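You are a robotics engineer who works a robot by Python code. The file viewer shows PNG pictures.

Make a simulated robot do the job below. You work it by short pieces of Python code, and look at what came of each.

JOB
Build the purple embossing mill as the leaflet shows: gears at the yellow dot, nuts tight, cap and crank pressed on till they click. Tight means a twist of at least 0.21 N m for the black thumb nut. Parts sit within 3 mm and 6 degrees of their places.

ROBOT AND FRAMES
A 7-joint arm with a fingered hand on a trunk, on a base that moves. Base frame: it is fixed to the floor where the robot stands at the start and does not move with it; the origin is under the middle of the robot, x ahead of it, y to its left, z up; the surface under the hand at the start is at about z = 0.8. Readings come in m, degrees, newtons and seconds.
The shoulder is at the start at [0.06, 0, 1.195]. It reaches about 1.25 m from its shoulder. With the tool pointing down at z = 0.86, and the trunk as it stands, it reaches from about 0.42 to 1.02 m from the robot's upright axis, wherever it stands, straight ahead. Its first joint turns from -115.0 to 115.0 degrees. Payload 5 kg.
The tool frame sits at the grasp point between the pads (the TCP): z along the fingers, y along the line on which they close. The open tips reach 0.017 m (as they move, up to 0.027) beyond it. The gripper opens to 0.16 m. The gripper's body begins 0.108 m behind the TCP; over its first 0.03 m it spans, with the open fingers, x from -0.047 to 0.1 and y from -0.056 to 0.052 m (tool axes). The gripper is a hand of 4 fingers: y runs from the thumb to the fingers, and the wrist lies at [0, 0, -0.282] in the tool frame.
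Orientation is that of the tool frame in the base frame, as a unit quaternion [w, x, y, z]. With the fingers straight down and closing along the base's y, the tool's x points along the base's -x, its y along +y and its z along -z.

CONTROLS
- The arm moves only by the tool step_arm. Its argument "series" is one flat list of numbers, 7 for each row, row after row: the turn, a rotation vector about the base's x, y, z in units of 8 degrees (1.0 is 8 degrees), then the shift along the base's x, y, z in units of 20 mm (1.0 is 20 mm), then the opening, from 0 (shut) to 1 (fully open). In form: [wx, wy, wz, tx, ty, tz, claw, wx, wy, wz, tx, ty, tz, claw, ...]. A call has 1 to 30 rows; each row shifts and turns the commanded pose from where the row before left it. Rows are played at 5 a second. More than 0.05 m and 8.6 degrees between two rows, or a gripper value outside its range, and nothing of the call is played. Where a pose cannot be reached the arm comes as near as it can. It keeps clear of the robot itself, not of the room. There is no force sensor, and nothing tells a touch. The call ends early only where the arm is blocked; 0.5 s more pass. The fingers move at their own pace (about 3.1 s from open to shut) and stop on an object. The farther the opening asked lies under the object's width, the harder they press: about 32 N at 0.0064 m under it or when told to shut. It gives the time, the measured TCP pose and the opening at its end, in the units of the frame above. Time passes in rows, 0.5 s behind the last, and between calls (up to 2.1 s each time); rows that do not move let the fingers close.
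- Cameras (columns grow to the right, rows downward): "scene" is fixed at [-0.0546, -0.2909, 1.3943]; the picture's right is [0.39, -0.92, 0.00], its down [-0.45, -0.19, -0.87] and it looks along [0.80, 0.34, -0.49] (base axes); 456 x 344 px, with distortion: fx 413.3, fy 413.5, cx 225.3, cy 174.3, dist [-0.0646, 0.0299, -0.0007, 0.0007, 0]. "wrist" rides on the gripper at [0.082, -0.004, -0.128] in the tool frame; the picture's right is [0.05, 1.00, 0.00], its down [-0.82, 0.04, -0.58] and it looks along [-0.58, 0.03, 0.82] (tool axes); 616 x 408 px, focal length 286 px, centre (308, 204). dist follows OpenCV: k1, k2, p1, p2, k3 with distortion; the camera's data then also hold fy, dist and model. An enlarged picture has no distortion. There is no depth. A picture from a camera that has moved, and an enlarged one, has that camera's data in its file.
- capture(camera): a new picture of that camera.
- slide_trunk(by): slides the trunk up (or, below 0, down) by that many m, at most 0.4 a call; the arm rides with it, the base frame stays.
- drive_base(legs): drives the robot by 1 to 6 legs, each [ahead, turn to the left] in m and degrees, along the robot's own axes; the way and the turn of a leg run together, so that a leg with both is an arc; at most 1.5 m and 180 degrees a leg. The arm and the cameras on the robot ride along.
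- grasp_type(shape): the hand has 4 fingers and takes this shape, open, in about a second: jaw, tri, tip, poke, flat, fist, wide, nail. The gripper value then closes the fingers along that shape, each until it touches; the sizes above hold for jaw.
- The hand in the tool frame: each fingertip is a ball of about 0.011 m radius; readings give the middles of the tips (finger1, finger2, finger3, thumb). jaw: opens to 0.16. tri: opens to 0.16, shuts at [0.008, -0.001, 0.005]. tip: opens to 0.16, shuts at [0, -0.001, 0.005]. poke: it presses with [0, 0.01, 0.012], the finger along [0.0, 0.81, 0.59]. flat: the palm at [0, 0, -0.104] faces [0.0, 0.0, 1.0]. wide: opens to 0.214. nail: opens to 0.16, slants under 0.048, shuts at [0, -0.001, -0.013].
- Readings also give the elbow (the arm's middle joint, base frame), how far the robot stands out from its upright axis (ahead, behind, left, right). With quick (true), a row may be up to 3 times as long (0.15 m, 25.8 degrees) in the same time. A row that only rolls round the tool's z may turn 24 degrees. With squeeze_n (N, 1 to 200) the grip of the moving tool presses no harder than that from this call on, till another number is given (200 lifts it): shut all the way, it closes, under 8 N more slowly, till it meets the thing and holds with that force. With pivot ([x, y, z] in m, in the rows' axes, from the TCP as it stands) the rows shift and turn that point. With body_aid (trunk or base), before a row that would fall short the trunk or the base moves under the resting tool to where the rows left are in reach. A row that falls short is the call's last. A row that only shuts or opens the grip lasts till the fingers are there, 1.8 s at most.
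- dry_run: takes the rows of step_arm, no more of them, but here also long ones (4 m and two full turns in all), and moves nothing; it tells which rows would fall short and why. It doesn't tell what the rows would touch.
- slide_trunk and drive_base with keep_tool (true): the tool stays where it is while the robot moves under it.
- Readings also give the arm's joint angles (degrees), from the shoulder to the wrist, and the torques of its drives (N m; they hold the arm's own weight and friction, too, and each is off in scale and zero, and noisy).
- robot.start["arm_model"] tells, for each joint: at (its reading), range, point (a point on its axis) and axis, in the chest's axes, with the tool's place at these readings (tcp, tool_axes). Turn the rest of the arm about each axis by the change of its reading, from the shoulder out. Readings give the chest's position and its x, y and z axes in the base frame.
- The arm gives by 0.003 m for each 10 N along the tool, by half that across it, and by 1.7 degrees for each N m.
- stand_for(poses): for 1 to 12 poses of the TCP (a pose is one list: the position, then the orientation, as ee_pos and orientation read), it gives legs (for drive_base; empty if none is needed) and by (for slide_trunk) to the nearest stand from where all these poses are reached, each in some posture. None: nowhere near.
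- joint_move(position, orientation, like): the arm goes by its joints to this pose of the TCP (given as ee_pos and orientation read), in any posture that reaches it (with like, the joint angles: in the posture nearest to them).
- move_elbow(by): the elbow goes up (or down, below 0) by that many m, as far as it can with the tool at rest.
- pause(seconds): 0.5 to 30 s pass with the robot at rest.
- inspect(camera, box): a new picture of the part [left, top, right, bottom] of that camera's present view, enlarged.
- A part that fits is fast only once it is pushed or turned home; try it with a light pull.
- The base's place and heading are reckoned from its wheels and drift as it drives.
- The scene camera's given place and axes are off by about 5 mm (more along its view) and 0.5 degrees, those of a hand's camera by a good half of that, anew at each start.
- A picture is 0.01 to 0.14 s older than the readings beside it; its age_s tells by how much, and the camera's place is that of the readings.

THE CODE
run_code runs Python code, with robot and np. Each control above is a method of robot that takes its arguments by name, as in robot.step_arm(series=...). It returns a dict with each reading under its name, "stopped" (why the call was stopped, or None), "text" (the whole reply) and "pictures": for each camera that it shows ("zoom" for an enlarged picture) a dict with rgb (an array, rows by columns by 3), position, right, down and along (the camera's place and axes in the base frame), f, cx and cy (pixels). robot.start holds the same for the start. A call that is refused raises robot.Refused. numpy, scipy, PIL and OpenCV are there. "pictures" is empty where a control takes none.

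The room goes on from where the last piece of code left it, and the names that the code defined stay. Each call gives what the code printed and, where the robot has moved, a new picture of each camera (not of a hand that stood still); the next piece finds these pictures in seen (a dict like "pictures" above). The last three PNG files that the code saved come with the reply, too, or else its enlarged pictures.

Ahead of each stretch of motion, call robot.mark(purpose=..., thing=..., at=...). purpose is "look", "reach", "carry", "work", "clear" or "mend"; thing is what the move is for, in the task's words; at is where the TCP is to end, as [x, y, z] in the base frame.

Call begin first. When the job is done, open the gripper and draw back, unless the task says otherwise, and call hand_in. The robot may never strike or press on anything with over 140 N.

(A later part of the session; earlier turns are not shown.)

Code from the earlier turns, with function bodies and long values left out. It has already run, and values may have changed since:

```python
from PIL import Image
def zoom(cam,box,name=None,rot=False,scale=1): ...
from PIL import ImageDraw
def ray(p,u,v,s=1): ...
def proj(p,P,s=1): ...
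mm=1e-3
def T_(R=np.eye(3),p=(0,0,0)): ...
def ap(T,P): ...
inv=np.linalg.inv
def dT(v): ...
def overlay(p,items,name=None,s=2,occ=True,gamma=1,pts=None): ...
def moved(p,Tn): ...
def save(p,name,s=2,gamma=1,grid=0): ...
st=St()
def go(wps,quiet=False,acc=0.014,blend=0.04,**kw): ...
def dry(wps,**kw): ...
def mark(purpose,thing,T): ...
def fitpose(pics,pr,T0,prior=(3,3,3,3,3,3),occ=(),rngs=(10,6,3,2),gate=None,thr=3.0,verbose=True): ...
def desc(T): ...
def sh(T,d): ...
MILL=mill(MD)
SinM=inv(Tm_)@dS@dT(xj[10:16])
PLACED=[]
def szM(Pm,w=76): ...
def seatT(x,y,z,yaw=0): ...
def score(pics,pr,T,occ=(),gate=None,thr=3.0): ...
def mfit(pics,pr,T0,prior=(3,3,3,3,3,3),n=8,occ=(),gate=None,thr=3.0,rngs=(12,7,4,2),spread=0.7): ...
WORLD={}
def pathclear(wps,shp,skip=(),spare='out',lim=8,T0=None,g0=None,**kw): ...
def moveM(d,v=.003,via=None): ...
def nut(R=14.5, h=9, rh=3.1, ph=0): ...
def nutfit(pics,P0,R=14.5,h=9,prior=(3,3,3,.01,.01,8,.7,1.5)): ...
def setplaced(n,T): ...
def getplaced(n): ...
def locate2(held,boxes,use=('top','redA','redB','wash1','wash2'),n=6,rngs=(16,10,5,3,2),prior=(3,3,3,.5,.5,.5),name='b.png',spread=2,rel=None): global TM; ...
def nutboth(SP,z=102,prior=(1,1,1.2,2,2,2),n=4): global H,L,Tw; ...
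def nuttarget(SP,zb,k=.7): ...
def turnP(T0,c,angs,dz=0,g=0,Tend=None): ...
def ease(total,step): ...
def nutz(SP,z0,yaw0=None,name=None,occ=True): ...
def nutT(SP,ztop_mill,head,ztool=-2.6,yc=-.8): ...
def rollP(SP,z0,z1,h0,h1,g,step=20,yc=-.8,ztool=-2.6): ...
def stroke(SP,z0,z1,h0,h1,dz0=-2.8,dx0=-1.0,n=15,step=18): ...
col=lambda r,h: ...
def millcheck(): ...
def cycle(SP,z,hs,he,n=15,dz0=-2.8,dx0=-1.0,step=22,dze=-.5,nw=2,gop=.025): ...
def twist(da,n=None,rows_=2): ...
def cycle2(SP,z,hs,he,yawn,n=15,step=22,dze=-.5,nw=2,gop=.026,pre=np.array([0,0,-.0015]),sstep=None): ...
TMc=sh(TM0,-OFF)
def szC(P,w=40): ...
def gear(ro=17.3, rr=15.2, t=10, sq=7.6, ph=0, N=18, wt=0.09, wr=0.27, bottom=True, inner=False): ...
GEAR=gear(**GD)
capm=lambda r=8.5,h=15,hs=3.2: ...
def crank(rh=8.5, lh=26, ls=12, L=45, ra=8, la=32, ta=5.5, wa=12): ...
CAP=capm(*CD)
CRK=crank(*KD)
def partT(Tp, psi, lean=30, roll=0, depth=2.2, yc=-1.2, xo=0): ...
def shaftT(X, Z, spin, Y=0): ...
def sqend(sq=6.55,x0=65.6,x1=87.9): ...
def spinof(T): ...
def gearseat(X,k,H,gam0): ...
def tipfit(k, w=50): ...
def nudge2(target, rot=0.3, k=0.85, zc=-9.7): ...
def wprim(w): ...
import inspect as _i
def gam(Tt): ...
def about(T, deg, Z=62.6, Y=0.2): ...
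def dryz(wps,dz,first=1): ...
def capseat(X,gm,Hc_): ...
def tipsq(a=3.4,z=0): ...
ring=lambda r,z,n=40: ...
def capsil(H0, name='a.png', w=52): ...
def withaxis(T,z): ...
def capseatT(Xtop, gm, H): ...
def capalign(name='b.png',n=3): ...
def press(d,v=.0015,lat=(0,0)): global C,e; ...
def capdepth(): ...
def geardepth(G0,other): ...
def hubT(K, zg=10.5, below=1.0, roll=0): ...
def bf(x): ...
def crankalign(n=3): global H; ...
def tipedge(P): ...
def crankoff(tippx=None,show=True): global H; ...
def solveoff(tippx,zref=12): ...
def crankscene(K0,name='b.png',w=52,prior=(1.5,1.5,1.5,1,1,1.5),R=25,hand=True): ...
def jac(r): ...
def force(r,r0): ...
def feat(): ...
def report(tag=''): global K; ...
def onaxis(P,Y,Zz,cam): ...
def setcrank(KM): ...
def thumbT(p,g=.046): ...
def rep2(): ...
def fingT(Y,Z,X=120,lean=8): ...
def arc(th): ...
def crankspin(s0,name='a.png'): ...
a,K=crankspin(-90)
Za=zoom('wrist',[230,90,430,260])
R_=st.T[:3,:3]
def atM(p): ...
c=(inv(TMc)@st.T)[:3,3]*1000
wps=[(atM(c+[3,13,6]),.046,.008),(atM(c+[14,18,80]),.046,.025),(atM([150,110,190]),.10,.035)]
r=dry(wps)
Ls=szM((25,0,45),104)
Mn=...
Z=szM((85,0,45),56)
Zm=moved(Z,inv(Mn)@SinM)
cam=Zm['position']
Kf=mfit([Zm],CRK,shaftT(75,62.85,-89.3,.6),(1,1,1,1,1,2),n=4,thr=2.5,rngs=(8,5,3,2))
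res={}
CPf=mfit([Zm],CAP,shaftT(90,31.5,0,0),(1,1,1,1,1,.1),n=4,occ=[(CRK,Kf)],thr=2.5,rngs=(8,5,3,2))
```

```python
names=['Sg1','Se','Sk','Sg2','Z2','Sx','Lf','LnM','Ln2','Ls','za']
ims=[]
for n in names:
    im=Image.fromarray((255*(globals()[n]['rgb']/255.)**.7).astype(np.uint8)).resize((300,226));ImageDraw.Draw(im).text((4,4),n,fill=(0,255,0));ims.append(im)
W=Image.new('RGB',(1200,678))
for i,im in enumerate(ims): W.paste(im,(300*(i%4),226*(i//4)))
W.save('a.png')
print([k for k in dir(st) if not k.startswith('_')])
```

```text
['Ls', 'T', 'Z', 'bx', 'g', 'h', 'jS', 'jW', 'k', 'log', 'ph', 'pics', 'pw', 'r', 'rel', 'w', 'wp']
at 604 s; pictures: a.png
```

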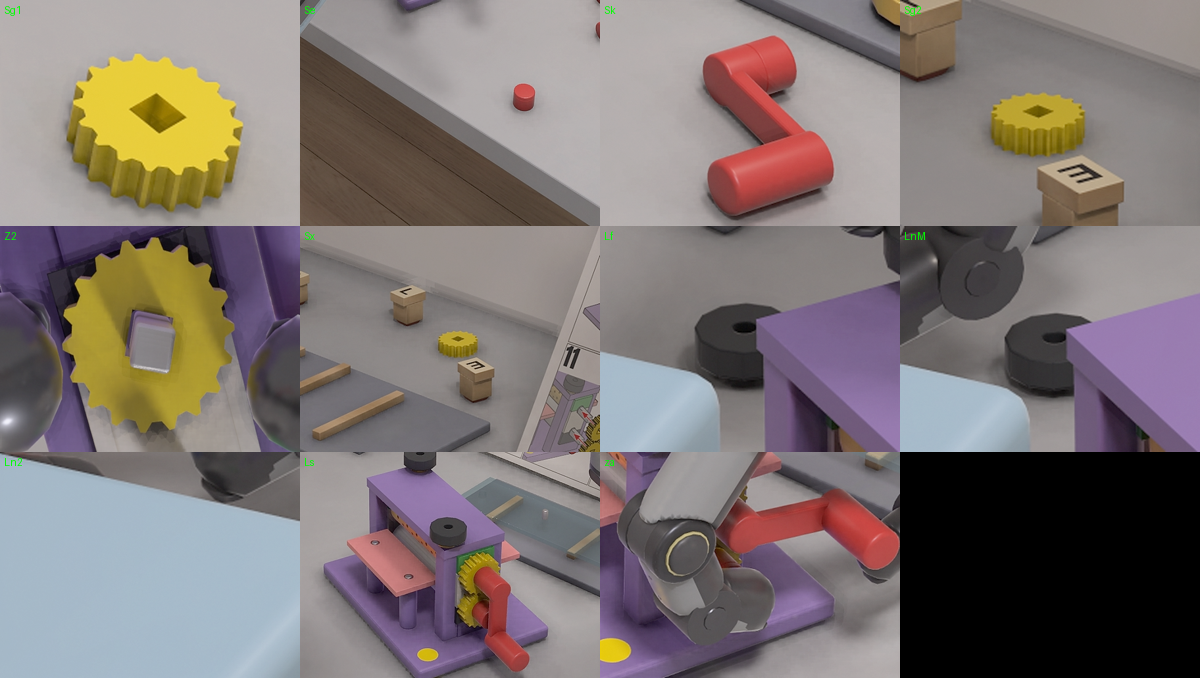

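```python
Zn=szM((80,0,50),56);save(Zn,'a.png',s=2.2,gamma=.7)
Zr=szM((15,-14,62),44);save(Zr,'b.png',s=2.4,gamma=.55)
print(WORLD['yelin'][2])
def oncyl(P,uv,r,Y0,Z0):
    d=np.array(ray(P,uv)).reshape(-1);o=P['position'];a=d[1]**2+d[2]**2;b=2*((o[1]-Y0)*d[1]+(o[2]-Z0)*d[2]);c=(o[1]-Y0)**2+(o[2]-Z0)**2-r*r
    t=(-b-np.sqrt(b*b-4*a*c))/(2*a);p=o+t*d;return round(p[0]*1000,1),round(float(np.degrees(np.arctan2(p[2]-Z0,p[1]-Y0))%360),1)
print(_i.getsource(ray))
r_=WORLD['yelin'][2][0]
print([oncyl(Zn,np.array(u)/2.2,r_,.0006,.06285) for u in ((76,4),(107,55),(135,64),(167,111),(195,121))])
```

```text
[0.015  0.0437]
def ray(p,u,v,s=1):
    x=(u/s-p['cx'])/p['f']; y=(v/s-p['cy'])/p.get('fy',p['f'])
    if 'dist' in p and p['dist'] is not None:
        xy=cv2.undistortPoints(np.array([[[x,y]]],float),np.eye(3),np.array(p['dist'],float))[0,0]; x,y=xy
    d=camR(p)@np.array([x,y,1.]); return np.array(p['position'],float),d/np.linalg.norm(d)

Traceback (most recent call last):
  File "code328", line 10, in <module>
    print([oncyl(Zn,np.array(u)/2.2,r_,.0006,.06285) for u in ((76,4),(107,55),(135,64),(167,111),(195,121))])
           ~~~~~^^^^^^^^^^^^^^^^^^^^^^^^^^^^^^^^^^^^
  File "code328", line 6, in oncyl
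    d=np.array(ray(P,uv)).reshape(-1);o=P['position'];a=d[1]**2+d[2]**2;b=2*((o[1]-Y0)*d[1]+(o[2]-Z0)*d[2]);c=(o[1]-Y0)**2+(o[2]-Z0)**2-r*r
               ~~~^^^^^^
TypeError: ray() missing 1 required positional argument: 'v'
at 604 s; pictures: a.png, b.png
```

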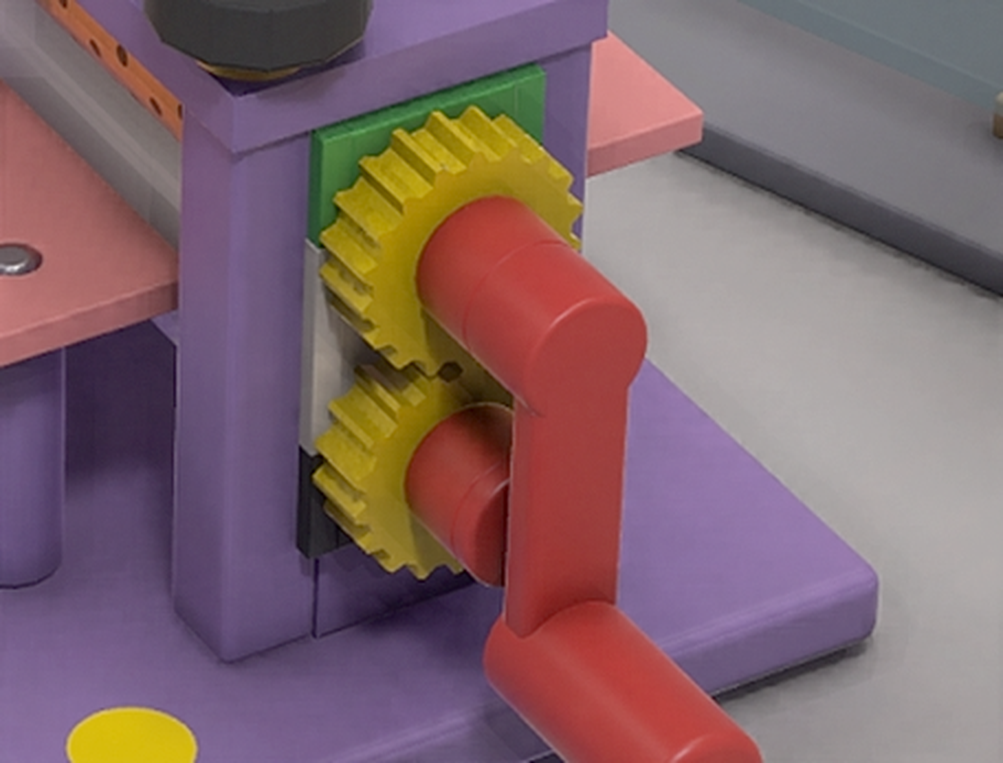

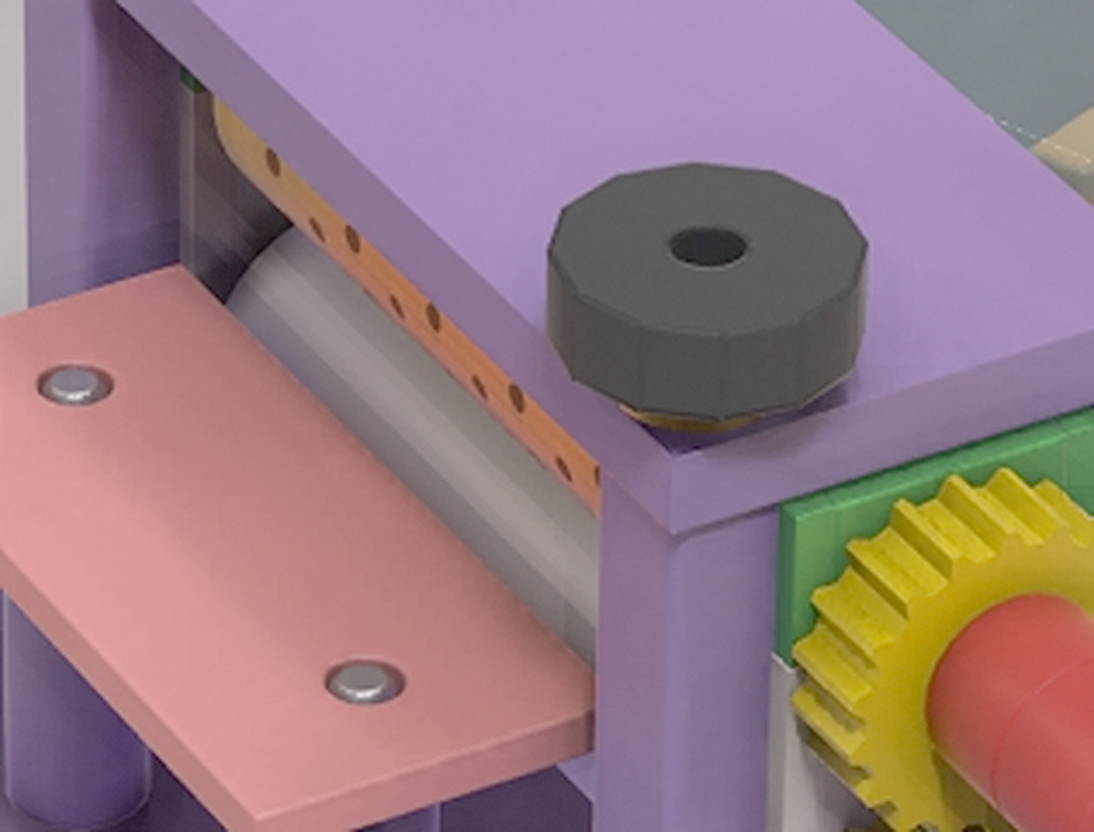

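```python
def oncyl(P,uv,r,Y0,Z0,s):
    o,d=ray(P,uv[0],uv[1],s);a=d[1]**2+d[2]**2;b=2*((o[1]-Y0)*d[1]+(o[2]-Z0)*d[2]);c=(o[1]-Y0)**2+(o[2]-Z0)**2-r*r
    t=(-b-np.sqrt(b*b-4*a*c))/(2*a);p=o+t*d;return round(float(p[0]*1000),1),round(float(np.degrees(np.arctan2(p[2]-Z0,p[1]-Y0))%360),1)
print('before',[oncyl(Zn,u,.015,.0004,.06285,2.2) for u in ((107,55),(135,64),(167,111),(195,121))])
Mb=seatT(.1,-.1,0,-.0)
Zn2=moved(Zn,inv(Mn)@SinM)
print('now   ',[oncyl(Zn2,u,.015,.0004,.06285,2.2) for u in ((95,47),(121,56),(156,104),(180,111))])
print('pin',proj(Zn,np.array([30,-35,45])*mm,2.2),proj(Zn2,np.array([30,-35,45])*mm,2.2))
```

```text
before [(7.5, 190.7), (15.0, 179.1), (22.9, 189.6), (30.1, 179.0)]
now    [(7.7, 190.1), (14.7, 179.5), (23.5, 188.5), (29.8, 178.5)]
pin [[ 53.4248 282.926 ]] [[ 39.647  274.5655]]
at 604 s; pictures: none, as the robot has not moved
```

Request:
hand_in()

```text
Handed in.
```

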